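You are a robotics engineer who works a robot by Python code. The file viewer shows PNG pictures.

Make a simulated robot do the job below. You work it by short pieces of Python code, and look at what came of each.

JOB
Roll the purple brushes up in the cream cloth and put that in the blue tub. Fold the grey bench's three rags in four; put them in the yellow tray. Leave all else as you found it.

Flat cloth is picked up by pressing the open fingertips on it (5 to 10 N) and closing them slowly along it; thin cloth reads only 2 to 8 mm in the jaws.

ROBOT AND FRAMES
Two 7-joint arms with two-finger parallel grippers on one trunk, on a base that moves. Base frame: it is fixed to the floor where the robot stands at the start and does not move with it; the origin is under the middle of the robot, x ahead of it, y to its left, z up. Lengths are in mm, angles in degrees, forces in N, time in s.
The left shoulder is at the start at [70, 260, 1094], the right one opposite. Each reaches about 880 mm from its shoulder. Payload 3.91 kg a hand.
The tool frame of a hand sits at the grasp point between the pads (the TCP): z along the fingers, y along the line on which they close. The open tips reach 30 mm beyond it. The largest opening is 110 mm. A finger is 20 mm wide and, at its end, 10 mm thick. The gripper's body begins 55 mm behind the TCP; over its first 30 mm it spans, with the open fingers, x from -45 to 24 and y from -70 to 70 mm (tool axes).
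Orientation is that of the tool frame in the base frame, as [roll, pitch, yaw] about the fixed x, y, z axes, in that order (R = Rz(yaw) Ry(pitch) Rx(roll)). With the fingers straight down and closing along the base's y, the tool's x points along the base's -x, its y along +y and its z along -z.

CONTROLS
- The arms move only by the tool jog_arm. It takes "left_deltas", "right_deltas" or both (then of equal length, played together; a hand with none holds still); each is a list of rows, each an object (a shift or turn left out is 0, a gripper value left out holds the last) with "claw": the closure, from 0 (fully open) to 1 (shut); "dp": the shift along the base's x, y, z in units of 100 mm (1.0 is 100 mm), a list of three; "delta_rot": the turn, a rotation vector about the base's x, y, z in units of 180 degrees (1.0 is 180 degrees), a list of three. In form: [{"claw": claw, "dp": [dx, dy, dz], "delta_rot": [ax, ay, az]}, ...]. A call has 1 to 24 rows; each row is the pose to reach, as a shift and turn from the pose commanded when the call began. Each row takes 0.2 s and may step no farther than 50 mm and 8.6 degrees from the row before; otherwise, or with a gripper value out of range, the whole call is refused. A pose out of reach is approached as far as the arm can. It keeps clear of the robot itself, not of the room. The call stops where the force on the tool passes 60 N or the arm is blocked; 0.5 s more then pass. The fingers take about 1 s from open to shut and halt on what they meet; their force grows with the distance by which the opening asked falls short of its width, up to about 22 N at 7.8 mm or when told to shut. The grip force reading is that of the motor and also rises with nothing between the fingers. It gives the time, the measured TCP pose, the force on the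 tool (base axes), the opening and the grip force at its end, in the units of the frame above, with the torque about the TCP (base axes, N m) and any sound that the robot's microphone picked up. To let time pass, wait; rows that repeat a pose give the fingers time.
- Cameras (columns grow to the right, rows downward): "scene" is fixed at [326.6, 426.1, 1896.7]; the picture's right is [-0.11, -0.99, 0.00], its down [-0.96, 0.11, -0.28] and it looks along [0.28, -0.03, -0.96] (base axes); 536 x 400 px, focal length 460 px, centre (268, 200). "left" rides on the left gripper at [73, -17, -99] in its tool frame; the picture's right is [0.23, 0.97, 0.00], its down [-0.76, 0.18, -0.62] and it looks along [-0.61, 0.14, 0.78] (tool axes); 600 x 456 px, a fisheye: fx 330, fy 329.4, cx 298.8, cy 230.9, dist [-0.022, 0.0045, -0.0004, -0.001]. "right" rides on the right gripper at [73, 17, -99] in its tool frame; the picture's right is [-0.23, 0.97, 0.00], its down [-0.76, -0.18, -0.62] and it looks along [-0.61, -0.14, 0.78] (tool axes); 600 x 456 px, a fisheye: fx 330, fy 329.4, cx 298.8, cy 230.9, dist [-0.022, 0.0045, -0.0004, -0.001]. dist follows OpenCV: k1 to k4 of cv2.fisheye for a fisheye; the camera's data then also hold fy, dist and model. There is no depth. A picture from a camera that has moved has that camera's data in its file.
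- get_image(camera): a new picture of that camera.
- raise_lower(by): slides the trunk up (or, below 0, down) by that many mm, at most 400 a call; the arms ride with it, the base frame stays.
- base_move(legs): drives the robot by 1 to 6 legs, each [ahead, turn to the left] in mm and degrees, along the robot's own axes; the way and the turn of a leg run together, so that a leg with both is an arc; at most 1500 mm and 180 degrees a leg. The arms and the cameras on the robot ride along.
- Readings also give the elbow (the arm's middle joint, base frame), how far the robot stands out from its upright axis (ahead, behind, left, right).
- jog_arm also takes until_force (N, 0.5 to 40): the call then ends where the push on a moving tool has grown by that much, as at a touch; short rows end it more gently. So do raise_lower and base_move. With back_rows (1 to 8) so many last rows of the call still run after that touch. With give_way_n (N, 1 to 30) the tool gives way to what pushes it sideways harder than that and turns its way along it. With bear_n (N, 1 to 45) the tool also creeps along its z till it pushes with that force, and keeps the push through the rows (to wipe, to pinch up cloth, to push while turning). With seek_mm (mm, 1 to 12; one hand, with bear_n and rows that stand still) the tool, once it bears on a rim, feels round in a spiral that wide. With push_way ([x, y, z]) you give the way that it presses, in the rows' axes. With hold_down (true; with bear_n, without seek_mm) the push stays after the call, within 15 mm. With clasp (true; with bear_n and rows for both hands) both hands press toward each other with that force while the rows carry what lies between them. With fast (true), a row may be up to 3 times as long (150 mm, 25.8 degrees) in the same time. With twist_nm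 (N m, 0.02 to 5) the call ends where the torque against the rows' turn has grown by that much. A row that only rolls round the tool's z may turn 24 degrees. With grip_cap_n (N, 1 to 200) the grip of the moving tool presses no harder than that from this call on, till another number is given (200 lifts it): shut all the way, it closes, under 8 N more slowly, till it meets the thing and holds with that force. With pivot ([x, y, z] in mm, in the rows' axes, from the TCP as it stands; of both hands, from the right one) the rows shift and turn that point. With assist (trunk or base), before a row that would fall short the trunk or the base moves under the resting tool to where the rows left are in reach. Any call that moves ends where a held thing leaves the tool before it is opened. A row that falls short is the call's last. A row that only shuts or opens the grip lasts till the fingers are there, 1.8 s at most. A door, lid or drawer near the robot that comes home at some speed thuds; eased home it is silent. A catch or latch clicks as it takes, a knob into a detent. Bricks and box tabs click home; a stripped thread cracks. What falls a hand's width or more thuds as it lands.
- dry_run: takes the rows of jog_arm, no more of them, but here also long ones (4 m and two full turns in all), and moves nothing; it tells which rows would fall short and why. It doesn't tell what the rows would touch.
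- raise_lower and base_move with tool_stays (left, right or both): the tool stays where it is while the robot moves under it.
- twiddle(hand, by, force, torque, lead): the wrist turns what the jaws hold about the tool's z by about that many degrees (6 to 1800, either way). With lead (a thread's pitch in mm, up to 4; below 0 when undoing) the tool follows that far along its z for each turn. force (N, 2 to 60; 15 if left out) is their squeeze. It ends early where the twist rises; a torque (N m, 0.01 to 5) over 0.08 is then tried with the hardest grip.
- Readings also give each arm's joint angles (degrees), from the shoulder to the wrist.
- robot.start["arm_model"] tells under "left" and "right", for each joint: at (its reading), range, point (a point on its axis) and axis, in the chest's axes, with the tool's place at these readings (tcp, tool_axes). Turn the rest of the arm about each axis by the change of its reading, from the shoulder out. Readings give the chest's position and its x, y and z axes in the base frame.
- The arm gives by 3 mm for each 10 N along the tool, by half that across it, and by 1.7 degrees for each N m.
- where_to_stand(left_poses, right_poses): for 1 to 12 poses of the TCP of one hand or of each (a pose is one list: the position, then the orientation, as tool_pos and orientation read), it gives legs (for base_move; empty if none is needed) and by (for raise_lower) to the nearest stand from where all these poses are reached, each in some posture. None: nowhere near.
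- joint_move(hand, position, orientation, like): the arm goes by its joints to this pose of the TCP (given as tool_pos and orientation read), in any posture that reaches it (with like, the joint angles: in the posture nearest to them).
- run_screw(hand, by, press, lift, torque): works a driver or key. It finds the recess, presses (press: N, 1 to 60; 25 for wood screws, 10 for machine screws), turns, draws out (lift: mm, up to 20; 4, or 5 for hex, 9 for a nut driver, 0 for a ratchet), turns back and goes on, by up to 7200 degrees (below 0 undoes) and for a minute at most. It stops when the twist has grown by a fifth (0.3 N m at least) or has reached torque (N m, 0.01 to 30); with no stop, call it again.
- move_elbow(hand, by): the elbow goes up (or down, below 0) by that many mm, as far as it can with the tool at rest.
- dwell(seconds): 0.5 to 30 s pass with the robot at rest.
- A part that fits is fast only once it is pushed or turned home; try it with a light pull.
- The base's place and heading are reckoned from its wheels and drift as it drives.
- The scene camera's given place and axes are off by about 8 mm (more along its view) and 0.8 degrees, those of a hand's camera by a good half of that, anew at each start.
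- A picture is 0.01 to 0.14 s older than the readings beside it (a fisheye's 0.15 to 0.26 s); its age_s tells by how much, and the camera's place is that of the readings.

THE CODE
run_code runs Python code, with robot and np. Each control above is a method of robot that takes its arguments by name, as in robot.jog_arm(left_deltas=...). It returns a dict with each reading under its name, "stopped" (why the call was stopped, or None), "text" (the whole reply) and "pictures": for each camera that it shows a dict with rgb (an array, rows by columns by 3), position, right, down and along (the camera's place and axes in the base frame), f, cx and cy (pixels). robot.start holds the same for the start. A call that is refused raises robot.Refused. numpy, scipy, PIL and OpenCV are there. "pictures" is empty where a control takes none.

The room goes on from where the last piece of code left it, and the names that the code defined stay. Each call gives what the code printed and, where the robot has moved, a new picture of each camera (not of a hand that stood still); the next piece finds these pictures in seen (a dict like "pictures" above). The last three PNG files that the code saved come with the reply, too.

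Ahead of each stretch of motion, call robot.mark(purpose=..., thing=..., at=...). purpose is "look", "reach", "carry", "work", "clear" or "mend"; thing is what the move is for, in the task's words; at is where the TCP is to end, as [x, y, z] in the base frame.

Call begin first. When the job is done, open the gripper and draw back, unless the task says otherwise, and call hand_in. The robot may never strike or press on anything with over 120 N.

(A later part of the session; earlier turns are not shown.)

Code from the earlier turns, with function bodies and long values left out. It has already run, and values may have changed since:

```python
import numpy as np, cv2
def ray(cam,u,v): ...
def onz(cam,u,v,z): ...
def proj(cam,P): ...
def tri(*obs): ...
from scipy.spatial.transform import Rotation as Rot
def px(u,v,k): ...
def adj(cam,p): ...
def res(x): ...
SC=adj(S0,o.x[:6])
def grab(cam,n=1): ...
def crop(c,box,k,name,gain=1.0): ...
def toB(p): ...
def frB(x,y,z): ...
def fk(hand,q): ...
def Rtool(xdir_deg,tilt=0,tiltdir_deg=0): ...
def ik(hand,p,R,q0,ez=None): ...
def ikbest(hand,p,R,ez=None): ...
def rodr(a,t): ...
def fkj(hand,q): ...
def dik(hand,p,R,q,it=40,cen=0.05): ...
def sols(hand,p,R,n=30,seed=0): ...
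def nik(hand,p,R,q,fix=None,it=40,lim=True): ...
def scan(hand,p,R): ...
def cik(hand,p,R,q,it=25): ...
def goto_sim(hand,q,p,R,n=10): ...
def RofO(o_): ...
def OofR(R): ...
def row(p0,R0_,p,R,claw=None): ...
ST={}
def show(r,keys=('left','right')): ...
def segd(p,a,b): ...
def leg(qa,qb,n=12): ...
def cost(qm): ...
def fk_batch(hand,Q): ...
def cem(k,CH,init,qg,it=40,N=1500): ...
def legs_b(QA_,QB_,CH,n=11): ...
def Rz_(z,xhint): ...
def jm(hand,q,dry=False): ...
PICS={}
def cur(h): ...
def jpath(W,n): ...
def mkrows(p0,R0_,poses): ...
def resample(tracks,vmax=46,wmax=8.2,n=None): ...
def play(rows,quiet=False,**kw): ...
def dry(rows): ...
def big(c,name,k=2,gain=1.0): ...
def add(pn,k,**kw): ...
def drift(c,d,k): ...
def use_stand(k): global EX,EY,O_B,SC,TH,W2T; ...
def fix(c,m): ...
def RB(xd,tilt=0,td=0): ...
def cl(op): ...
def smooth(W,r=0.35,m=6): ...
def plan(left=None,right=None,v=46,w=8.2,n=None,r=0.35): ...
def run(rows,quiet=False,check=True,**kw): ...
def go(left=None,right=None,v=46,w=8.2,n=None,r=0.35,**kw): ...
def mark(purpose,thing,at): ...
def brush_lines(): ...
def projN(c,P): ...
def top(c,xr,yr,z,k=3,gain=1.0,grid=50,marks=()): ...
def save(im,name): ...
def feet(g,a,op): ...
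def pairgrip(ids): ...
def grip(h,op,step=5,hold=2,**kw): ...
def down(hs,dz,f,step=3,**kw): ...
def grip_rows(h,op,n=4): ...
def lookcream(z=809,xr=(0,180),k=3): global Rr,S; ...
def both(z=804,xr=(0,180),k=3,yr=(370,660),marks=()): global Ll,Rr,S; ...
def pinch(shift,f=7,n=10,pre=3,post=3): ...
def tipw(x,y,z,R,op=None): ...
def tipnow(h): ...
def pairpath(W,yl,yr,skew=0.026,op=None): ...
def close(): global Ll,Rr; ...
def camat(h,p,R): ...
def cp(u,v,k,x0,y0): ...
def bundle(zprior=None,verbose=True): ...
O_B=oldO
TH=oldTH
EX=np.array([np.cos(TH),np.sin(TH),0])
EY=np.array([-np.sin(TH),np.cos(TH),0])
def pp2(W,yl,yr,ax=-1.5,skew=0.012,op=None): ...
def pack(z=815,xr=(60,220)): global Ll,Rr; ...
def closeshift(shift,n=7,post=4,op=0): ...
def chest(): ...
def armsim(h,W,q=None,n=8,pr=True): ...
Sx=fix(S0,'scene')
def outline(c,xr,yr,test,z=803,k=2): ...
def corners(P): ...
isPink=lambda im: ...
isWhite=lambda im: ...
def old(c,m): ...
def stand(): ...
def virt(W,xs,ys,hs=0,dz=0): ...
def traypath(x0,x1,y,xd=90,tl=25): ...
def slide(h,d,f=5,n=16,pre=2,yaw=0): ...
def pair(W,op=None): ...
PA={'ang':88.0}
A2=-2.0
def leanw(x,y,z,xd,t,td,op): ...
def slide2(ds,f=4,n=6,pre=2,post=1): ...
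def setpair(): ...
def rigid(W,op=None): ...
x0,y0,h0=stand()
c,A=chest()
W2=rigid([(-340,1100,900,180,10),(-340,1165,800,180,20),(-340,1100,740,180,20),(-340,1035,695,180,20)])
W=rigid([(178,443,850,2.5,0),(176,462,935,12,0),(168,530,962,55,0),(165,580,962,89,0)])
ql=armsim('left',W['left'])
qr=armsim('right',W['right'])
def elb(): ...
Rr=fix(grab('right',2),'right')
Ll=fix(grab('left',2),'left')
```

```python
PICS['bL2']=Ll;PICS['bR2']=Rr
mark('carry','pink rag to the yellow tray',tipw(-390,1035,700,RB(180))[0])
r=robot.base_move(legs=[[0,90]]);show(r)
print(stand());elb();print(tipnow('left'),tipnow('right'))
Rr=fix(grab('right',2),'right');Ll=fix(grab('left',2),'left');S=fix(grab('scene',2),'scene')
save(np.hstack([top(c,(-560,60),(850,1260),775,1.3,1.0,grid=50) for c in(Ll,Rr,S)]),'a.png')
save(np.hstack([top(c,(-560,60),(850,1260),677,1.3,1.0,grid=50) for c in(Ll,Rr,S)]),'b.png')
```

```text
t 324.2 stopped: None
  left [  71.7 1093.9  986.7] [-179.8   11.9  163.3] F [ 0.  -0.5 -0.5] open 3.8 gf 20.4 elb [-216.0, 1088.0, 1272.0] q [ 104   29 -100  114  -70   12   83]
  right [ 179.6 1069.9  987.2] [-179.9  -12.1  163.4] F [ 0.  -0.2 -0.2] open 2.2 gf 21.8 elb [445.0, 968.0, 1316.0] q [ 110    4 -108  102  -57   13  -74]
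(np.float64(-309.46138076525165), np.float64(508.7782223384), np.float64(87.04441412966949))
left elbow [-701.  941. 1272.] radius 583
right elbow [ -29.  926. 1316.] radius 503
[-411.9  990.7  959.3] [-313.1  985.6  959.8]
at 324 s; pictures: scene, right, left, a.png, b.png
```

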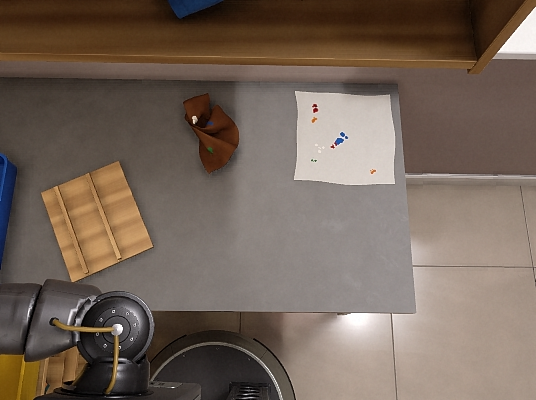

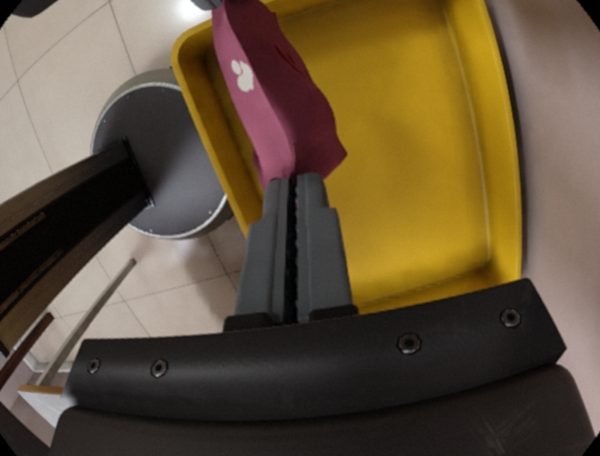

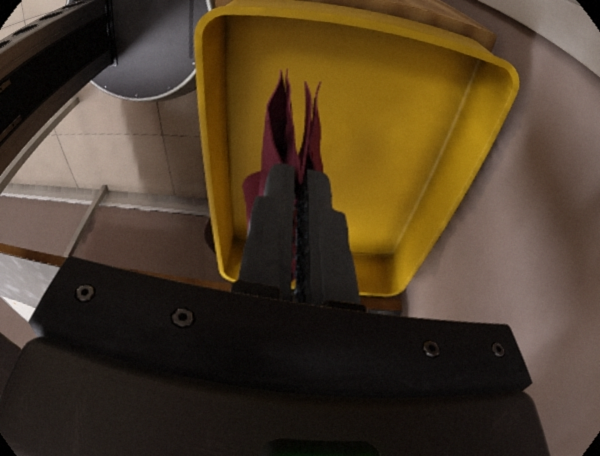

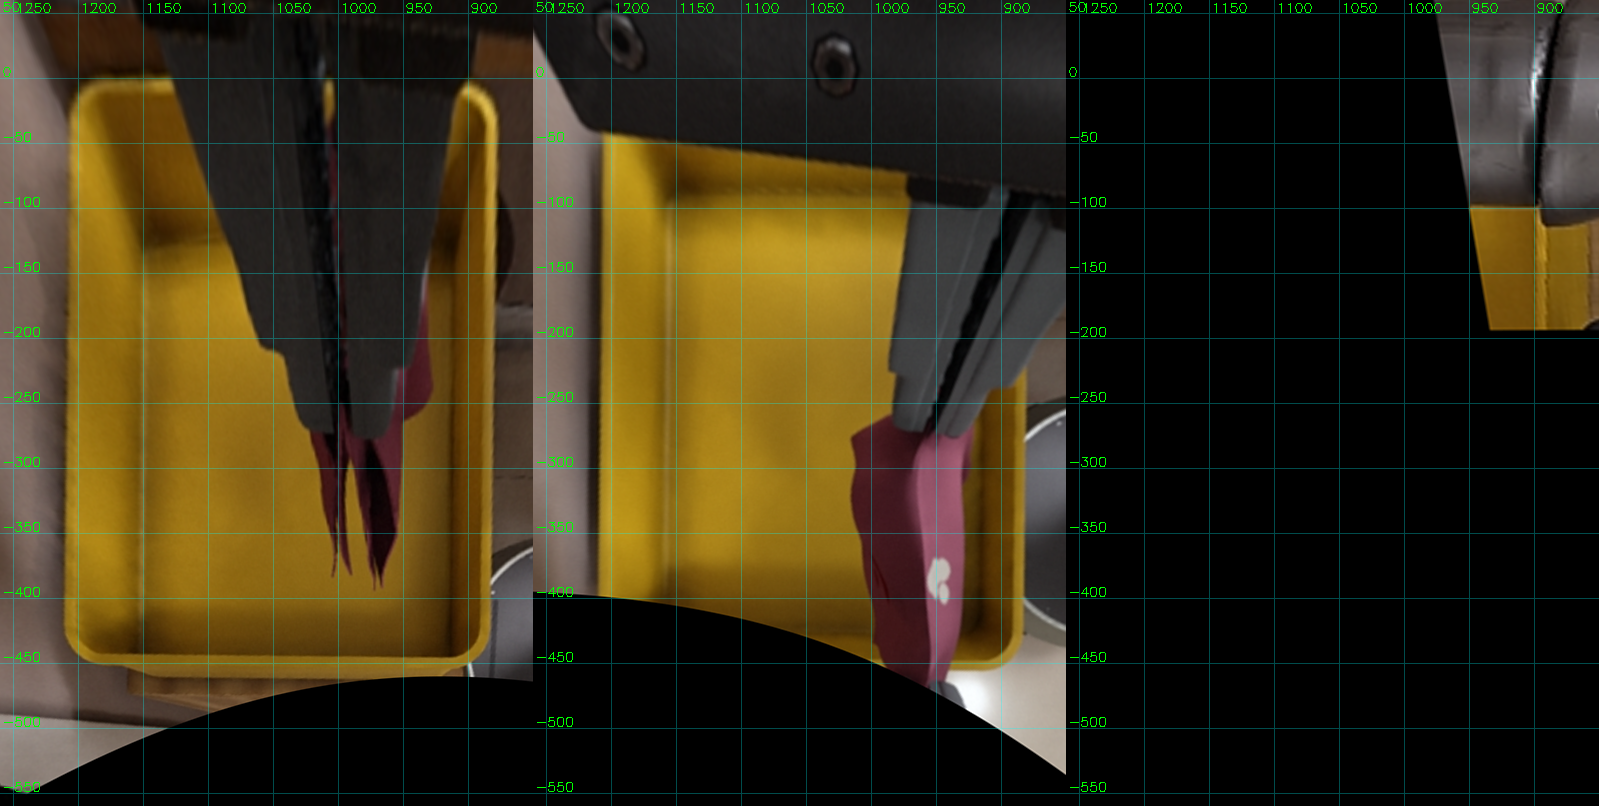

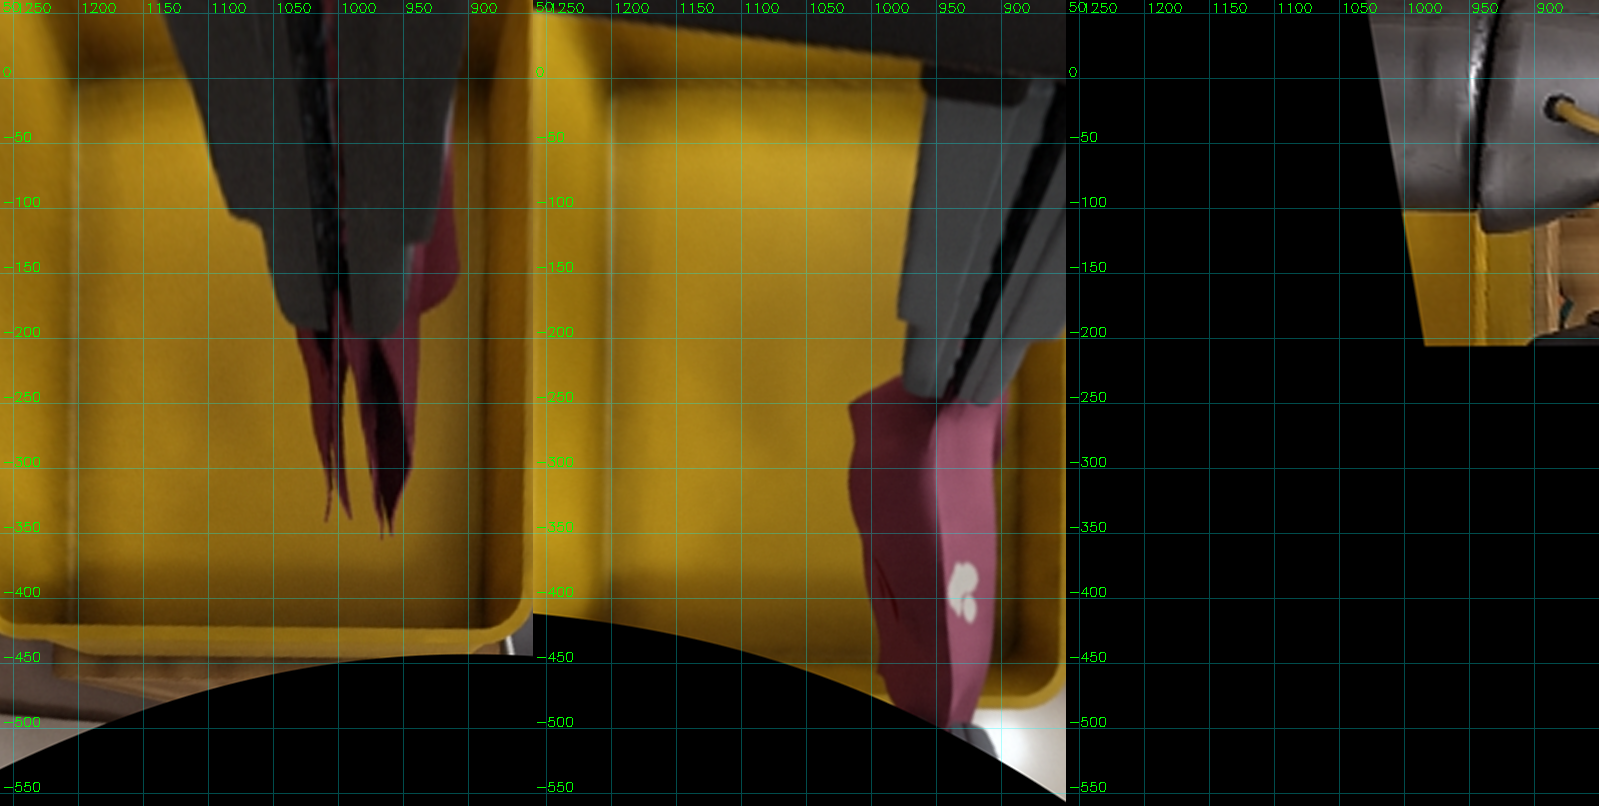

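```python
print(toB(Ll['position']),toB(Rr['position']))
Ll=fix(grab('left',5),'left');Rr=fix(grab('right',5),'right');PICS['tL']=Ll;PICS['tR']=Rr
def enh(im): 
    g=im.astype(float);g=(g-np.percentile(g,1))/(np.percentile(g,99)-np.percentile(g,1));return np.clip(g*255,0,255).astype(np.uint8)
save(np.vstack([np.hstack([enh(top(c,(-480,-380),(870,1230),z_,2.2,1.3,grid=20)) for c in(Ll,Rr)]) for z_ in(780,700)]+[np.hstack([enh(top(c,(-80,20),(870,1230),z_,2.2,1.3,grid=20)) for c in(Ll,Rr)]) for z_ in(780,700)]),'a.png')
```

```text
[-511.7  988.9 1070.3] [-358.2 1009.  1097.2]
at 324 s; pictures: a.png
```

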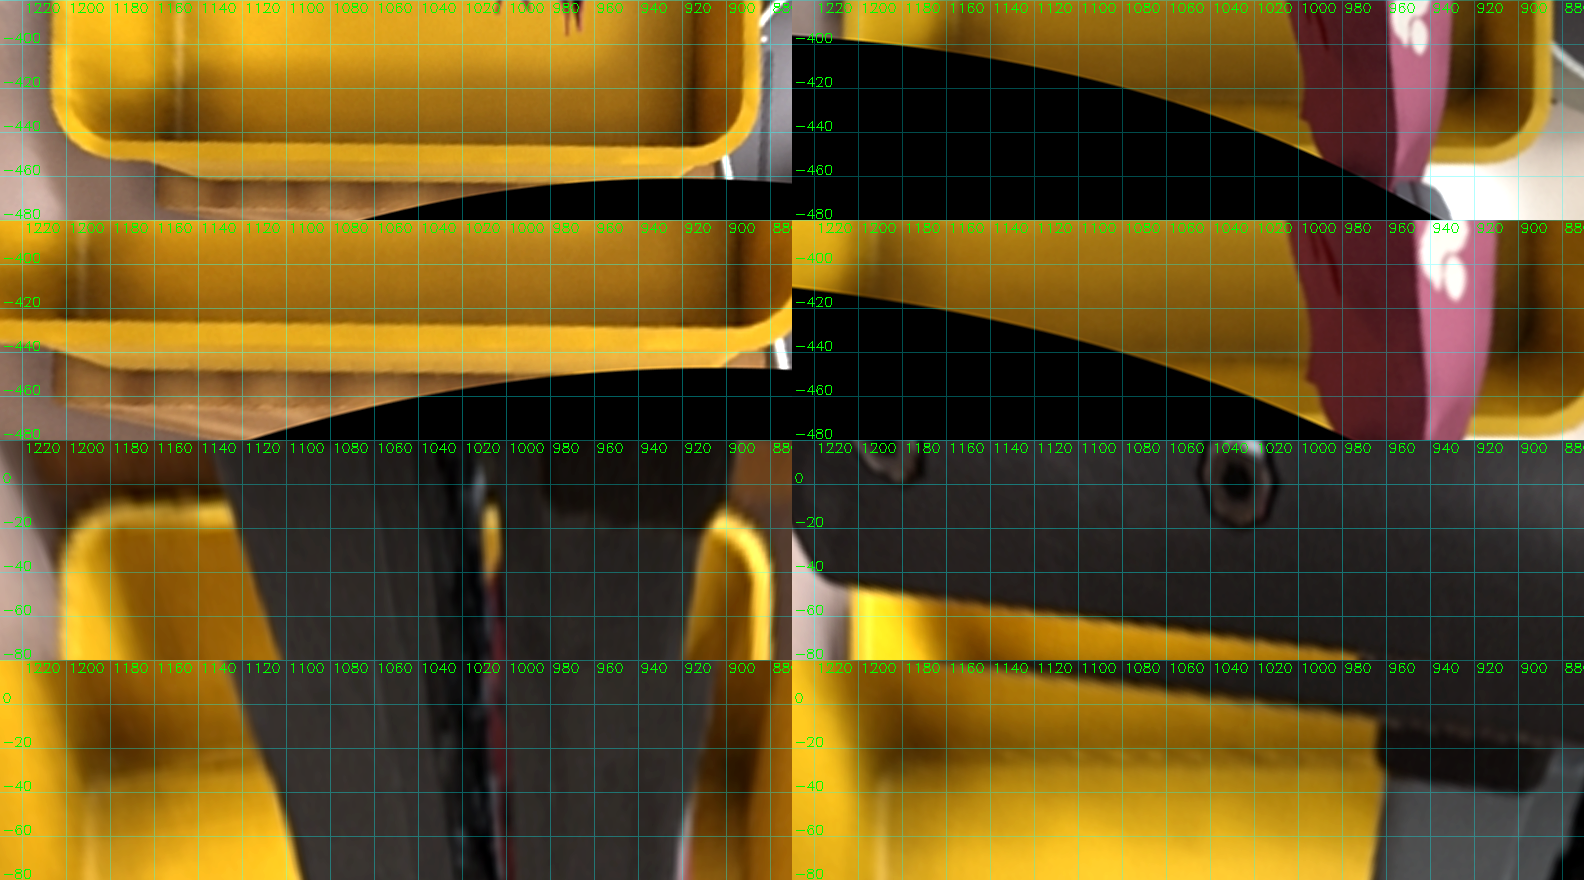

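```python
print(setpair())
W=rigid([(-348,1100,930,179,12),(-340,1168,860,180,20),(-340,1168,826,180,20),(-340,1140,806,180,20),(-340,1095,765,180,20),(-340,1055,728,180,20),(-340,1028,713,180,20)])
armsim('left',W['left']);armsim('right',W['right'])
mark('carry','pink rag to the yellow tray',W['left'][-1][0])
go(**W,v=19,w=5,r=0.35)
print(tipnow('left'),tipnow('right'))
Rr=fix(grab('right',2),'right');Ll=fix(grab('left',2),'left')
save(np.hstack([top(c,(-460,-220),(960,1220),704,2.6,1.3,grid=50) for c in(Ll,Rr)]),'a.png')
```

```text
(array([-362.5,  988.1,  959.6]), np.float64(177.01581943377656))
[-403. 1096.  957.] err 0.0 q [ 101.   24. -104.   97.  -65.    1.   70.] elb [-671.  955. 1253.] wr [-443. 1062. 1139.]
[-395. 1159.  886.] err 0.0 q [  93.   20. -109.   84.  -54.   -8.   60.] elb [-645.  966. 1201.] wr [-434. 1099. 1062.]
[-395. 1159.  852.] err 0.0 q [  89.   19. -110.   82.  -51.  -10.   58.] elb [-641.  967. 1179.] wr [-434. 1099. 1028.]
[-395. 1131.  832.] err 0.0 q [  87.   21. -110.   87.  -51.  -14.   61.] elb [-651.  964. 1167.] wr [-434. 1071. 1008.]
[-395. 1086.  791.] err 0.0 q [  83.   22. -112.   94.  -48.  -22.   64.] elb [-659.  959. 1139.] wr [-434. 1026.  967.]
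[-395. 1046.  754.] err 0.0 q [  79.   22. -114.   98.  -45.  -29.   65.] elb [-663.  953. 1110.] wr [-434.  986.  930.]
[-395. 1019.  739.] err 0.0 q [  77.   22. -115.  102.  -45.  -34.   66.] elb [-665.  949. 1097.] wr [-434.  959.  915.]
[-293. 1093.  957.] err 0.0 q [ 107.    2. -116.   87.  -52.    7.  -91.] elb [ -39.  934. 1291.] wr [-254. 1051. 1138.]
[-285. 1158.  886.] err 0.0 q [  98.   -1. -123.   73.  -43.    0. -102.] elb [ -55.  945. 1231.] wr [-245. 1092. 1059.]
[-285. 1158.  852.] err 0.0 q [  95.   -1. -124.   71.  -41.   -1. -104.] elb [ -60.  946. 1206.] wr [-245. 1092. 1025.]
[-285. 1130.  832.] err 0.0 q [  93.   -0. -124.   77.  -40.   -7. -101.] elb [ -51.  947. 1197.] wr [-245. 1064. 1005.]
[-285. 1085.  791.] err 0.0 q [  90.    1. -126.   84.  -39.  -15.  -98.] elb [ -44.  946. 1173.] wr [-245. 1019.  964.]
[-285. 1045.  754.] err 0.0 q [  86.    1. -128.   89.  -37.  -23.  -96.] elb [ -44.  944. 1146.] wr [-245.  979.  927.]
[-285. 1018.  739.] err 0.0 q [  84.    1. -128.   92.  -37.  -27.  -94.] elb [ -44.  942. 1134.] wr [-245.  952.  912.]
t 329.4 stopped: None
  left [  98.6 1117.7  738.6] [159.9   9.4 162.4] F [ 0.  -0.3 -0.3] open 3.6 gf 20.7 elb [-179.0, 1090.0, 1095.0] q [  76   22 -115  102  -45  -34   66]
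  right [ 206.9 1098.6  739.3] [159.7 -13.  170.7] F [ 0.  -0.4  0.6] open 2.2 gf 22.5 elb [442.0, 982.0, 1123.0] q [  82    2 -125   92  -40  -28  -96]
  ["left joints allow a turn about the tool's z of: [250.0, -120.0]", "right joints allow a turn about the tool's z of: [360.0, -90.0]"]
[-389.1 1028.2  712.7] [-290.7 1027.2  713.7]
at 329 s; pictures: scene, right, left, a.png
```

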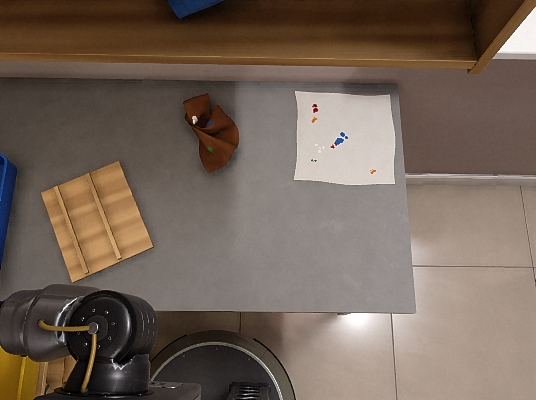

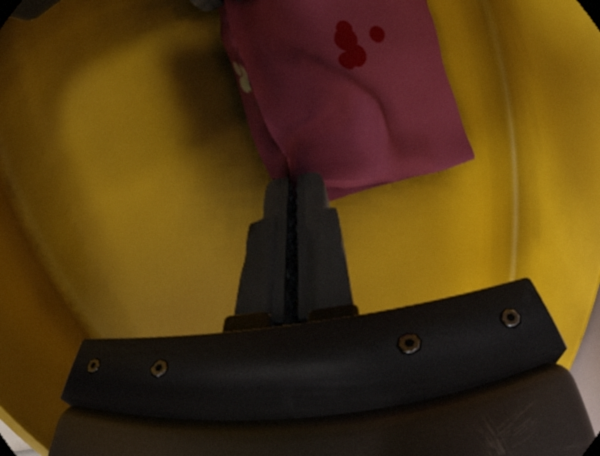

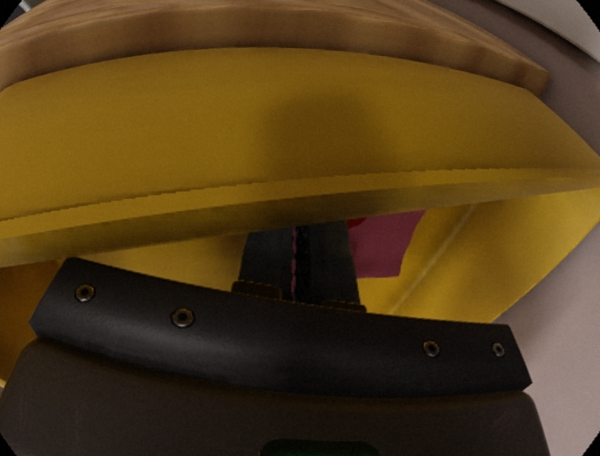

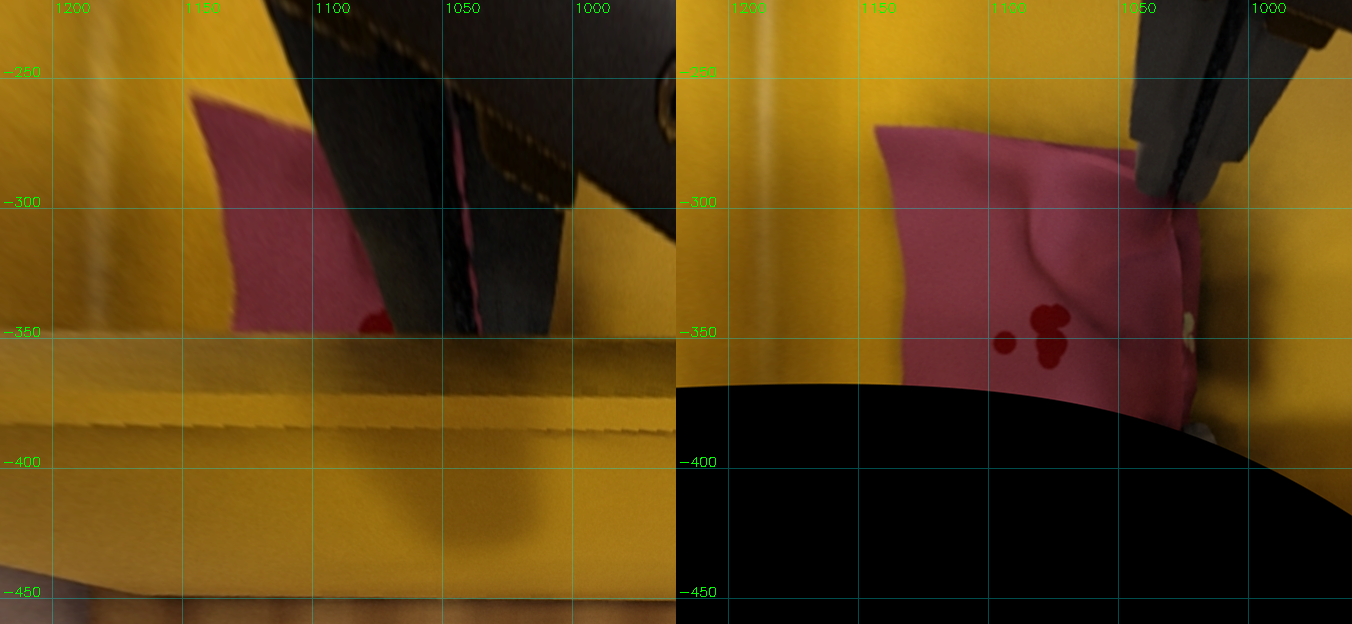

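```python
setpair()
W=rigid([(-339.5,1019,714,180,20,22)])
mark('clear','pink rag in the yellow tray',tipw(-420,1010,875,RB(180))[0])
run(plan(**W,n=4),quiet=True)
W=rigid([(-338,1010,740,180,18,28),(-335,1008,820,180,8,32)])
W['left']+=[tipw(-430,1000,880,RB(176,4,0),34)];W['right']+=[tipw(-262,1010,880,RB(165,4,180),34)]
go(**W,v=28)
print(tipnow('left'),tipnow('right'));elb()
Rr=fix(grab('right',3),'right');Ll=fix(grab('left',3),'left')
save(np.hstack([top(c,(-460,-220),(960,1220),704,2.6,1.5,grid=50) for c in(Ll,Rr)]),'a.png')
```

```text
t 333.0 stopped: None
  left [  58.5 1104.4  908.2] [179.6   4.2 167.2] F [-0.4 -0.4 -0.4] open 31.9 gf 0.1 elb [-187.0, 1099.1, 1238.0] q [  99   24 -108  110  -70    2   85]
  right [ 229.1 1086.9  908. ] [-179.1   -4.1  155.9] F [ 0.3  0.  -0.4] open 32.4 gf 0.0 elb [455.0, 984.0, 1231.0] q [  97    5 -105   93  -71    6  -80]
  ["left joints allow a turn about the tool's z of: [260.0, -90.0]", "right joints allow a turn about the tool's z of: [250.0, -100.0]"]
[-430.2  999.9  880.3] [-263.1 1009.5  880.1]
left elbow [-674.  956. 1238.] radius 577
right elbow [ -22.  943. 1231.] radius 521
at 333 s; pictures: scene, right, left, a.png
```

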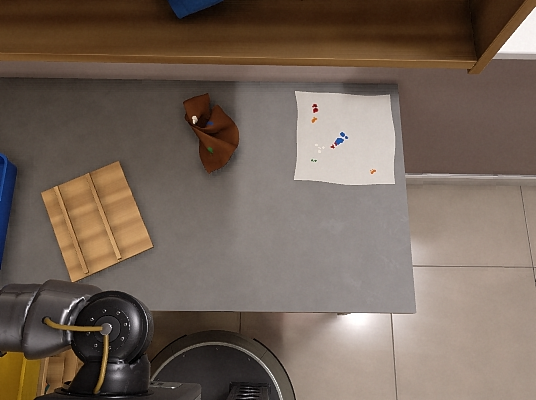

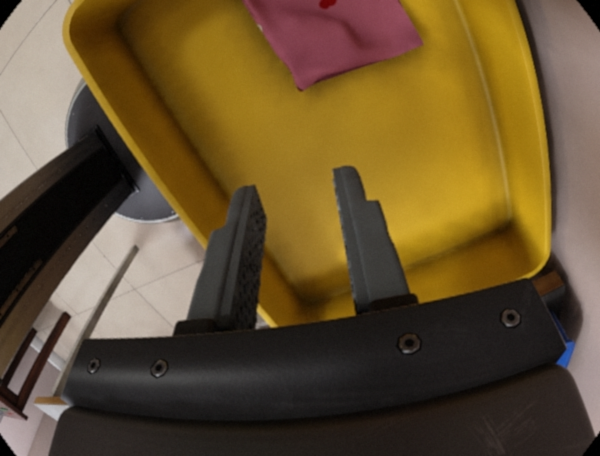

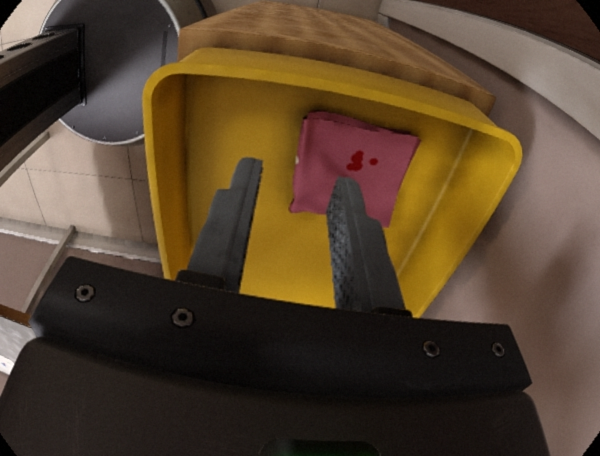

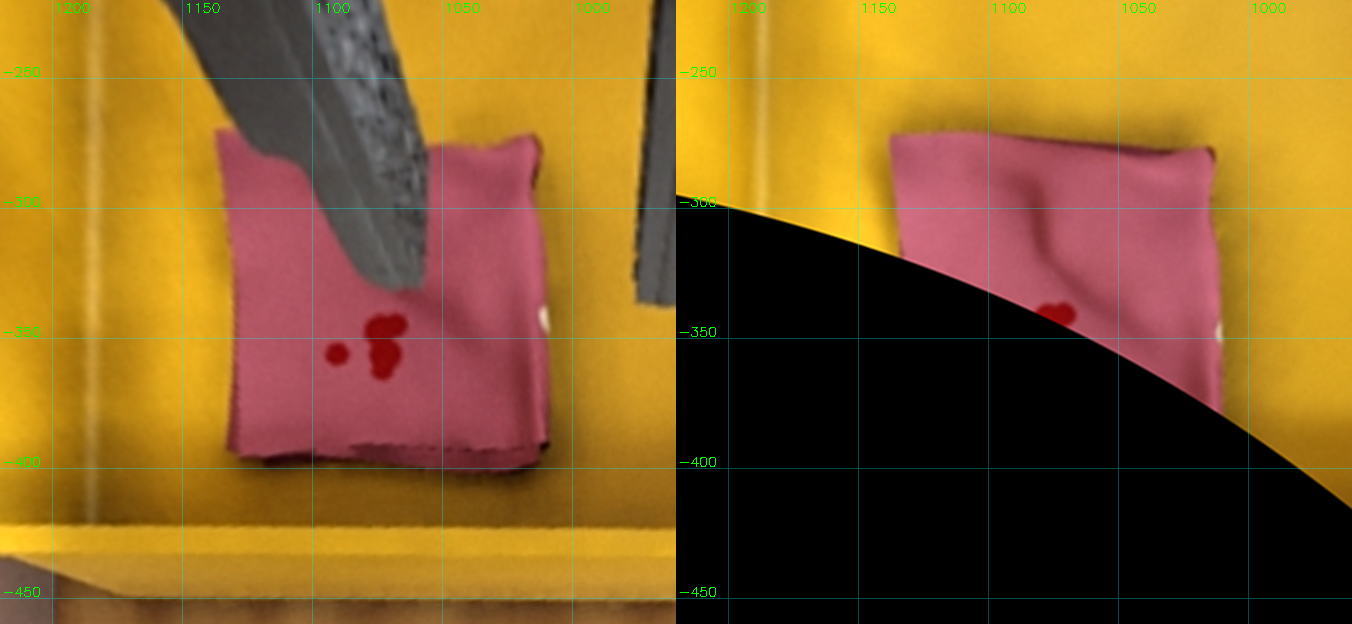

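```python
Rr=fix(grab('right',8),'right');Ll=fix(grab('left',8),'left');PICS['pL']=Ll;PICS['pR']=Rr
crop(Ll,(275,95,435,240),7,'a.png',1.6);crop(Rr,(230,0,440,110),6,'b.png',1.6)
```

```text
at 333 s; pictures: a.png, b.png
```

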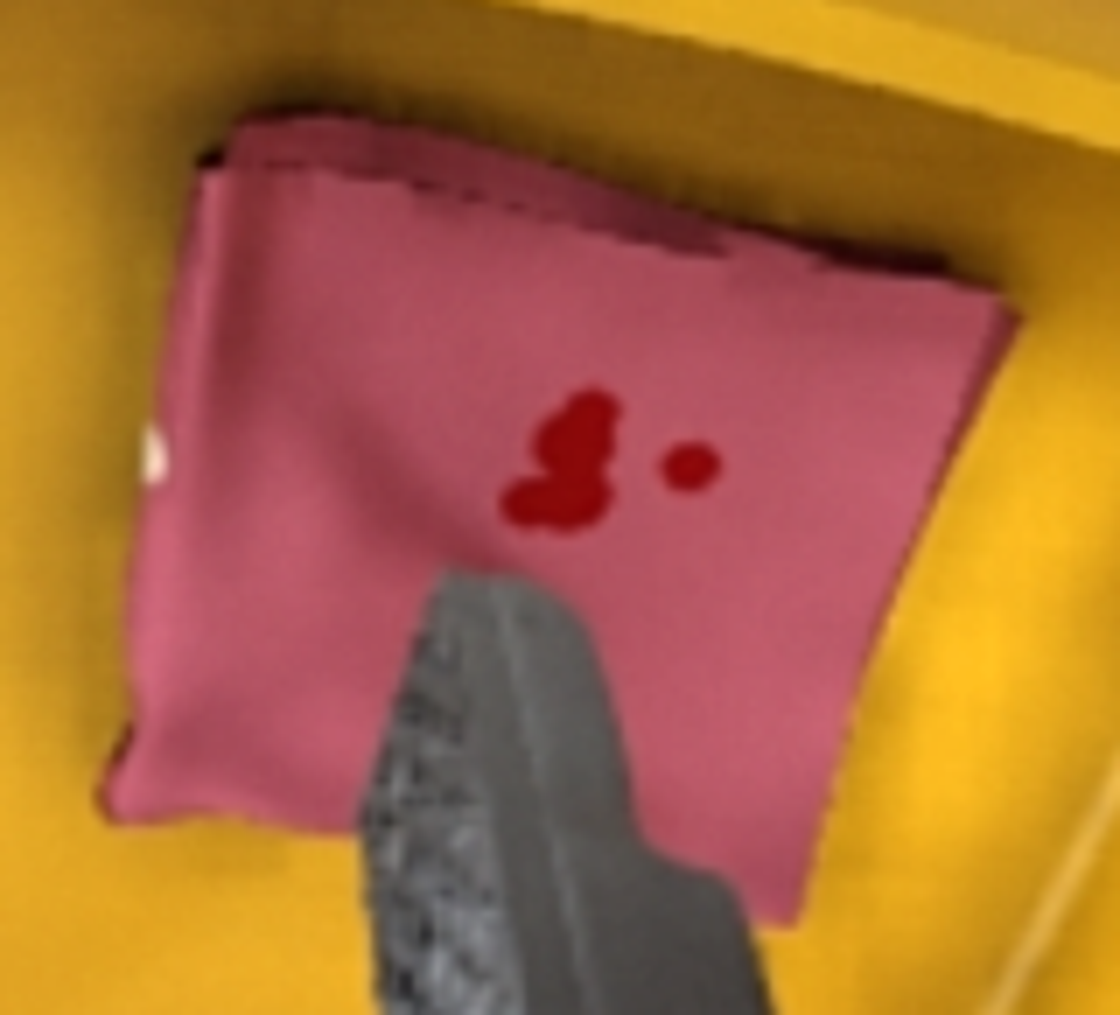

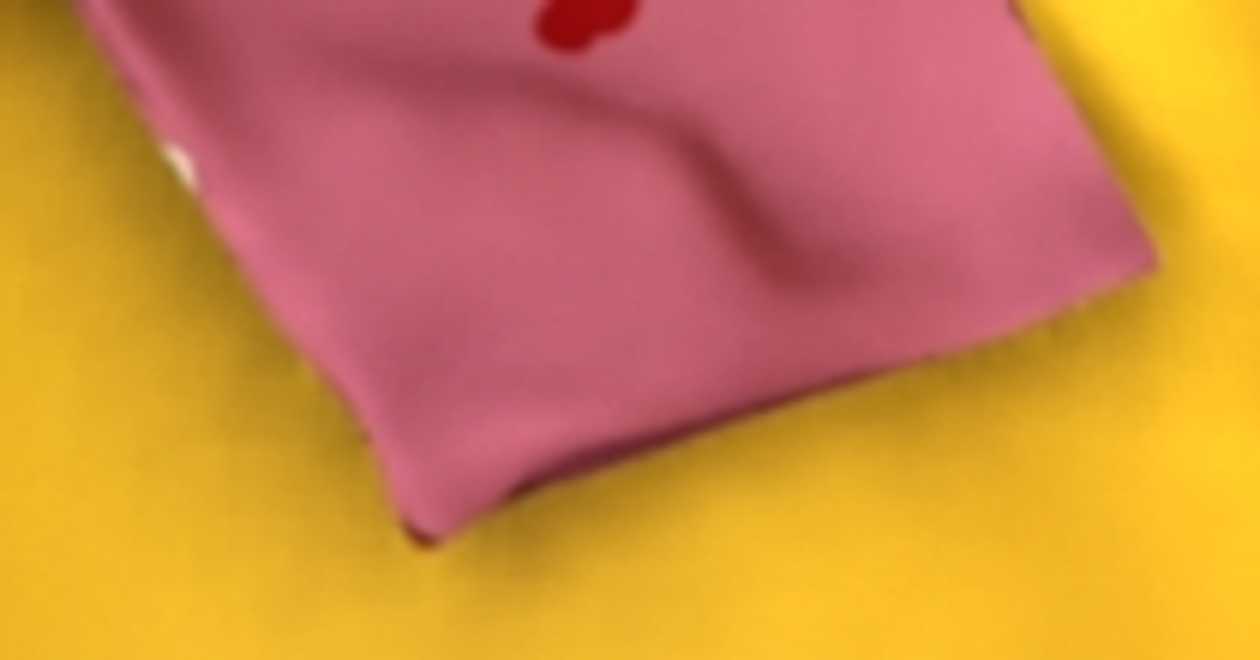

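```python
mark('reach','white rag',tipw(340,206,804,RB(0))[0])
r=robot.base_move(legs=[[0,-90]]);show(r)
print(stand());elb();print(tipnow('left'),tipnow('right'))
Rr=fix(grab('right',2),'right');Ll=fix(grab('left',2),'left');S=fix(grab('scene',2),'scene')
save(np.vstack([top(c,(-20,400),(250,920),z_,1.5,1.0,grid=50) for c,z_ in((Ll,808),(Sx,808))]),'a.png')
save(top(Rr,(-20,600),(0,700),803,1.5,1.0,grid=50),'b.png')
```

```text
t 337.3 stopped: None
  left [603.2 661.8 908.2] [179.5   4.2  78.9] F [ 0.   0.1 -0.3] open 31.9 gf 0.0 elb [591.0, 906.0, 1238.0] q [  99   24 -108  110  -70    2   85]
  right [591.6 490.2 908.1] [-179.2   -4.1   67.7] F [-0.3 -0.3 -0.2] open 32.4 gf 0.1 elb [495.0, 262.0, 1231.0] q [  97    5 -105   93  -71    6  -80]
(np.float64(-307.11378720288064), np.float64(510.5695359530174), np.float64(-1.4555858703305127))
left elbow [ 125.  888. 1238.] radius 573
right elbow [ 131.  237. 1231.] radius 517
[175.4 646.3 880.3] [190.8 479.2 880.2]
at 337 s; pictures: scene, right, left, a.png, b.png
```

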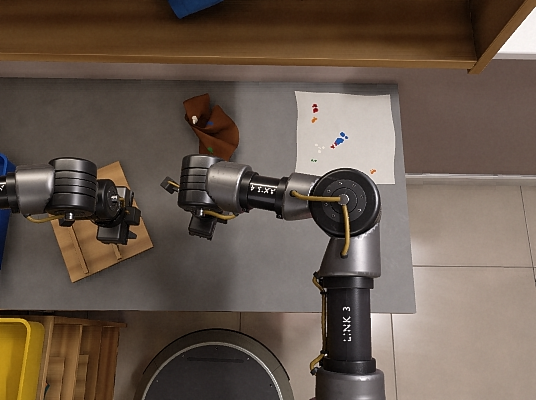

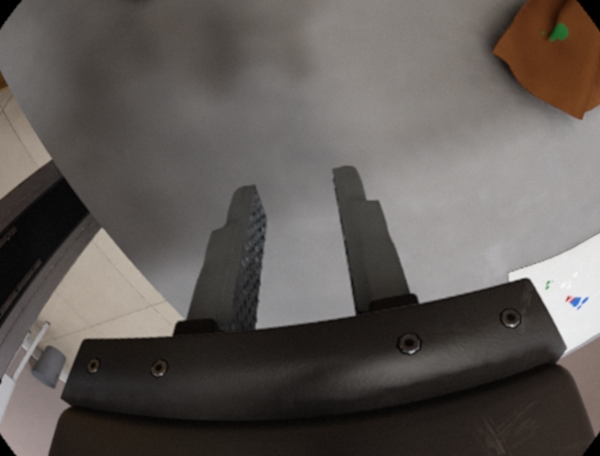

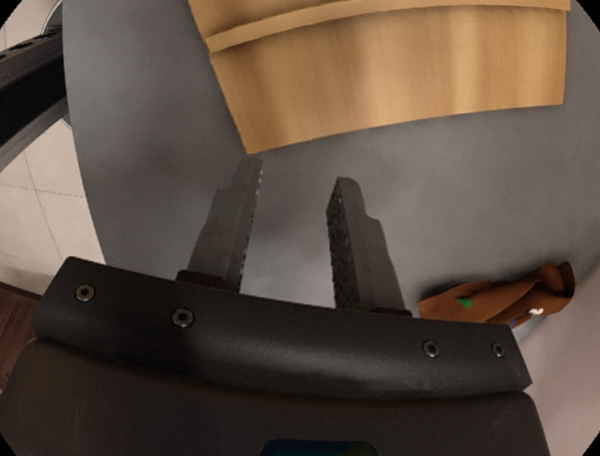

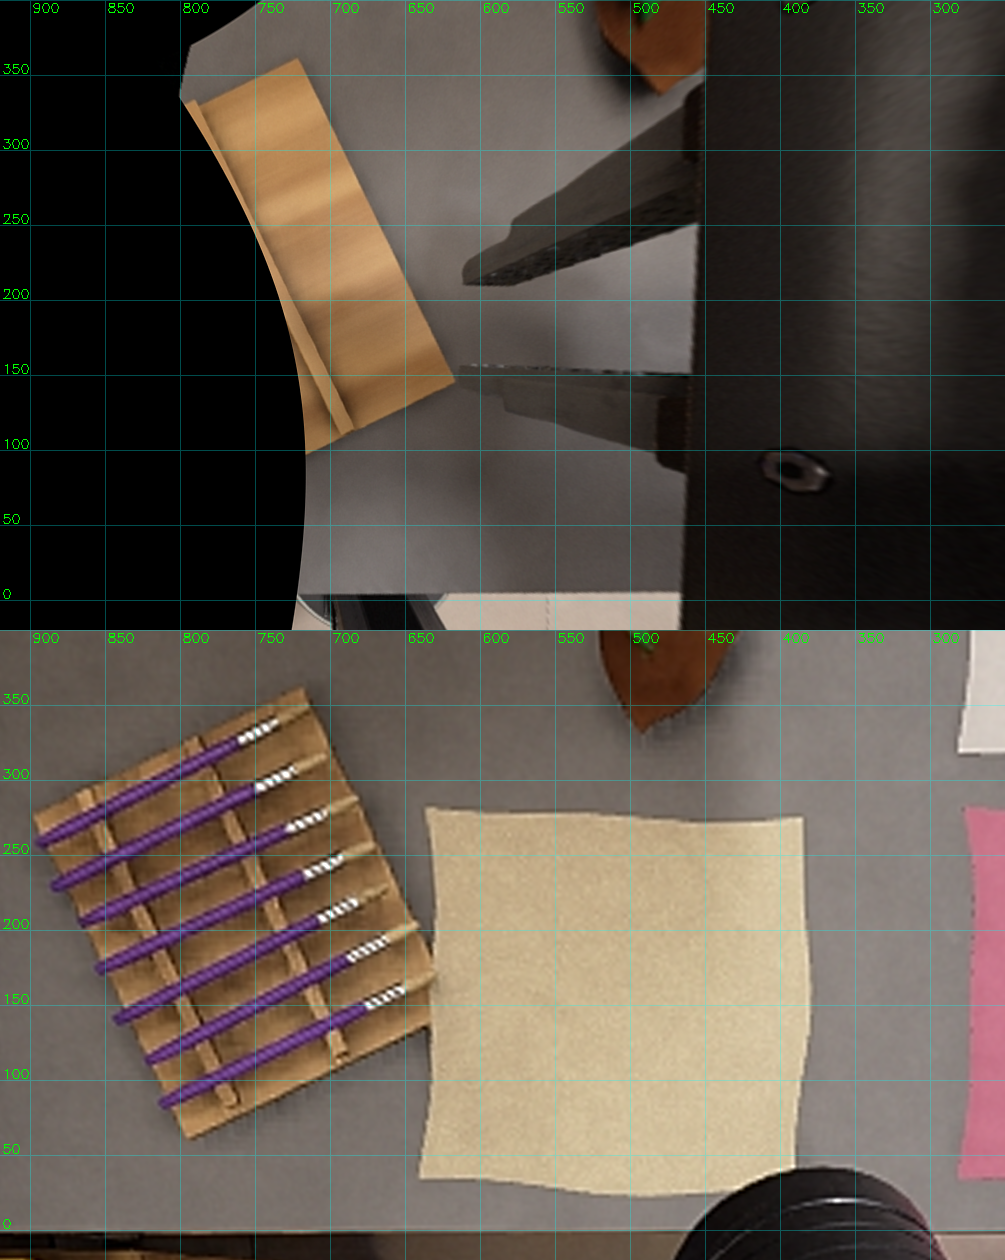

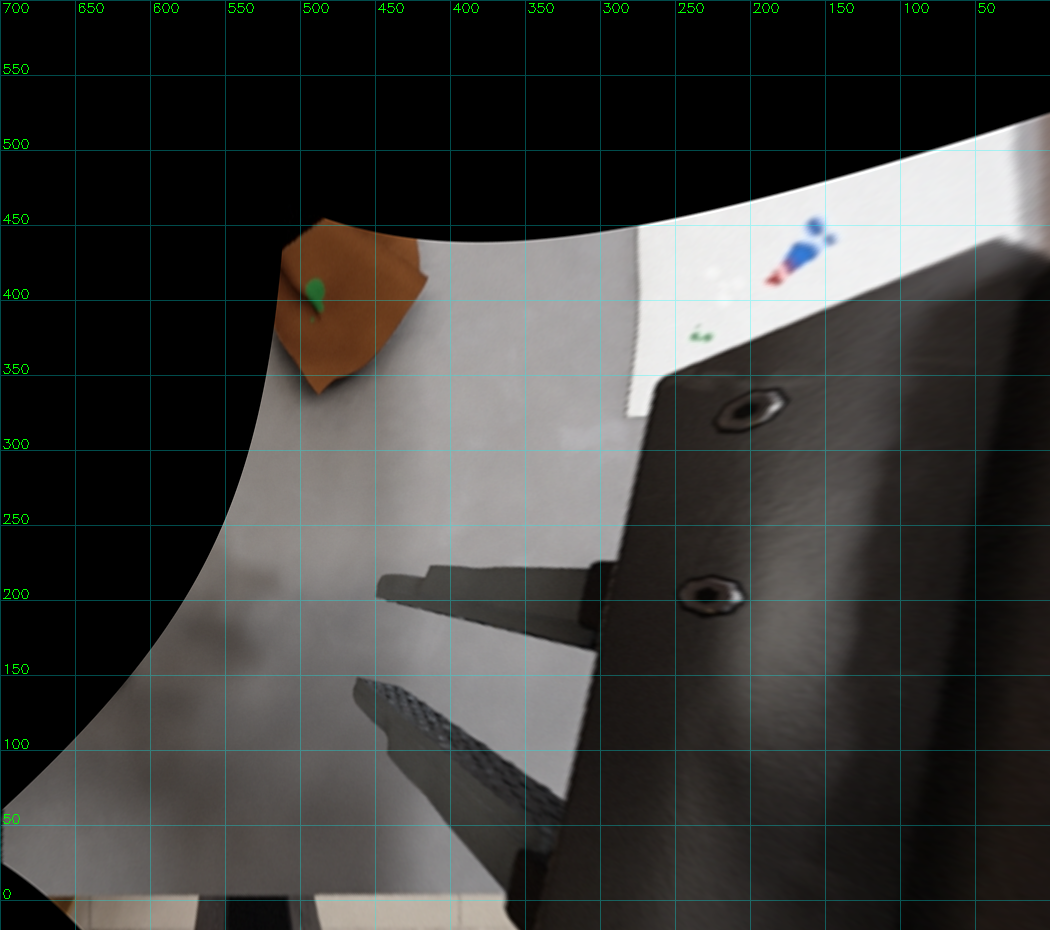

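```python
def shiftframe(dx,dy):
    global O_B,SC
    D=EX*dx+EY*dy;O_B=O_B+D[:2];SC=dict(SC);SC['position']=SC['position']+D
shiftframe(3,1)
from scipy.interpolate import CubicSpline
def bez(P,n=400):
    P=np.array(P,float);t=np.linspace(0,1,n)[:,None];return (1-t)**3*P[0]+3*t*(1-t)**2*P[1]+3*t*t*(1-t)*P[2]+t**3*P[3]
C=bez([(350,154),(190,175),(160,260),(163,520)]);ds=np.linalg.norm(np.diff(C,axis=0),axis=1);sL=np.r_[0,np.cumsum(ds)];ph=np.degrees(np.arctan2(*np.diff(C,axis=0)[:,::-1].T))
def tow(dl):
    th=[178.3]
    for i in range(len(ds)): th.append(th[-1]-np.degrees(np.sin(np.radians(th[-1]-ph[i]+dl))*ds[i]/190))
    return np.array(th)
for dl in(0,10,15,20,25):print(dl,tow(dl)[-1],sL[-1])
Rw=RB(-1.7)
WR=[tipw(260,330,872,RB(40),75),tipw(345,165,840,RB(2),108),tipw(350,154,818,Rw,110),tipw(350,154,806,Rw,110)]
WL=[tipw(170,680,885,RB(88),32),tipw(163,712,890,RB(88),32),tipw(162,715,890,RB(88),32),tipw(162,715,890,RB(88),32)]
armsim('right',WR)
mark('reach','white rag',WR[-1][0])
go(left=WL,right=WR,v=36)
print(tipnow('right'));elb()
Rr=fix(grab('right',2),'right')
save(top(Rr,(260,480),(0,310),803,3,0.9,grid=50,marks=feet(tipnow('right'),-1.7,108)),'a.png')
```

```text
0 110.28367266022256 466.087786928266
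10 101.55807809571897 466.087786928266
15 97.23892020632134 466.087786928266
20 92.9552443429684 466.087786928266
25 88.7128094582394 466.087786928266
[260. 330. 900.] err 0.0 q [  98.   17. -112.   84.  -71.   10.  -65.] elb [ 116.  155. 1235.] wr [ 260.  330. 1090.]
[345. 165. 868.] err 0.0 q [  93.   20. -120.   47.  -69.   21.  -63.] elb [ 113.  135. 1195.] wr [ 345.  165. 1058.]
[350. 154. 846.] err 0.0 q [  90.   18. -122.   41.  -68.   23.  -62.] elb [ 116.  146. 1176.] wr [ 350.  154. 1036.]
[350. 154. 834.] err 0.0 q [  88.   18. -122.   39.  -67.   24.  -63.] elb [ 116.  149. 1167.] wr [ 350.  154. 1024.]
t 340.7 stopped: None
  left [603.5 729.3 918. ] [-180.     0.1   78.9] F [-0.2  0.3 -0.3] open 31.9 gf 0.1 elb [577.0, 952.0, 1256.0] q [ 103   31 -112  116  -72    4   83]
  right [701.2 146.8 833.9] [179.8   0.1 -10.5] F [ 0.  -0.2 -0.2] open 108.2 gf 0.0 elb [470.0, 180.0, 1162.0] q [  88   18 -119   38  -69   22  -65]
  ["left joints allow a turn about the tool's z of: [260.0, -90.0]", "right joints allow a turn about the tool's z of: [260.0, -130.0]"]
[349.9 154.1 805.9]
left elbow [ 101.  930. 1256.] radius 588
right elbow [ 116.  151. 1162.] radius 557
at 341 s; pictures: scene, right, left, a.png
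```

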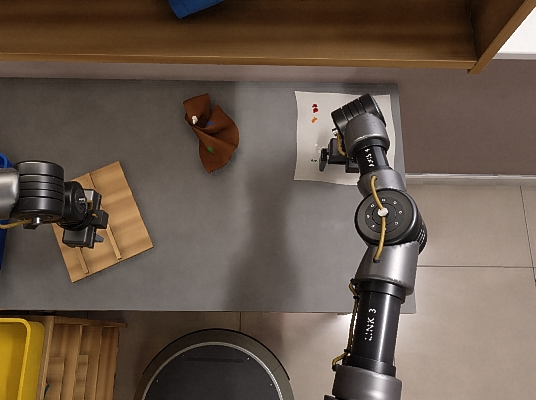

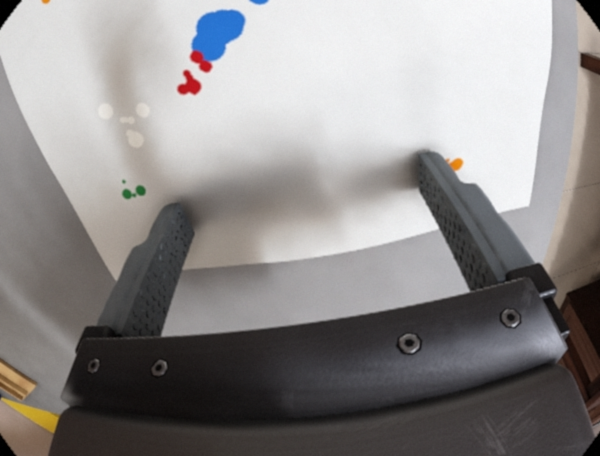

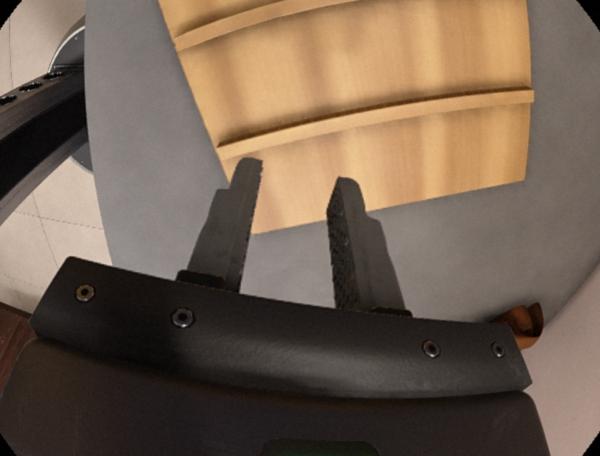

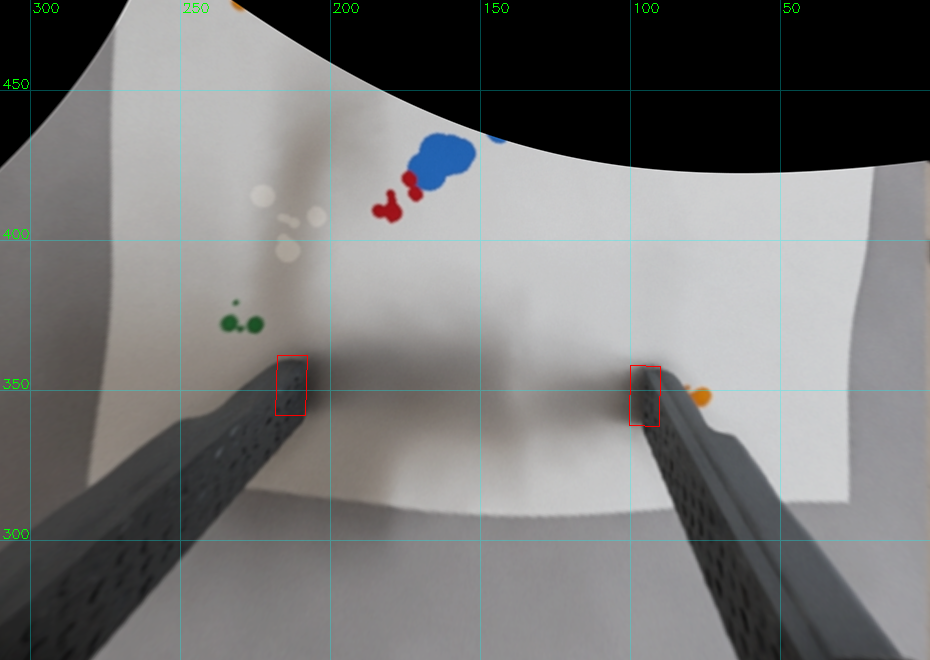

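```python
C=bez([(342,154),(190,175),(160,260),(163,525)]);ds=np.linalg.norm(np.diff(C,axis=0),axis=1);sL=np.r_[0,np.cumsum(ds)];ph=np.degrees(np.arctan2(*np.diff(C,axis=0)[:,::-1].T))
th=tow(21);print(th[-1])
go(right=[tipw(342,154,804.3,Rw,110)],v=6,quiet=True)
ts=np.linspace(0,1,23)[1:];ss=(0.5*ts*ts*(3-2*ts)+0.5*ts)*sL[-1]
rows=[{'dp':[0,0,-0.005]}]*2
for s_ in ss:
    x_,y_,a_=[np.interp(s_,sL,v) for v in(C[:,0],C[:,1],th)];D=EX*(x_-342)+EY*(y_-154)
    rows.append({'dp':[float(D[0]/100),float(D[1]/100),-0.005],'delta_rot':[0,0,float((a_-178.3)/180)]})
print(robot.dry_run(right_deltas=rows)['text'])
mark('work','white rag: slide it to the middle',frB(163,525,831))
r=robot.jog_arm(right_deltas=rows,bear_n=5);show(r,['right'])
print(tipnow('right'))
Rr=fix(grab('right',2),'right');Ll=fix(grab('left',2),'left');S=fix(grab('scene',2),'scene')
save(np.hstack([top(c,(0,320),(270,620),803,2,0.9,grid=50) for c in(Rr,S)]),'a.png')
```

```text
91.54185882713206
every row is in reach
t 346.6 stopped: None
  right [574.9 540.4 831.4] [180.   -0.3 -97.6] F [ 0.  -4.   4.9] open 108.0 gf 0.1 elb [498.0, 324.0, 1124.0] q [ 80  -4 -94  80 -85  -9  82]
  ["right joints allow a turn about the tool's z of: [90.0, -280.0]"]
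[163.4 522.9 803.4]
at 347 s; pictures: scene, right, a.png
```

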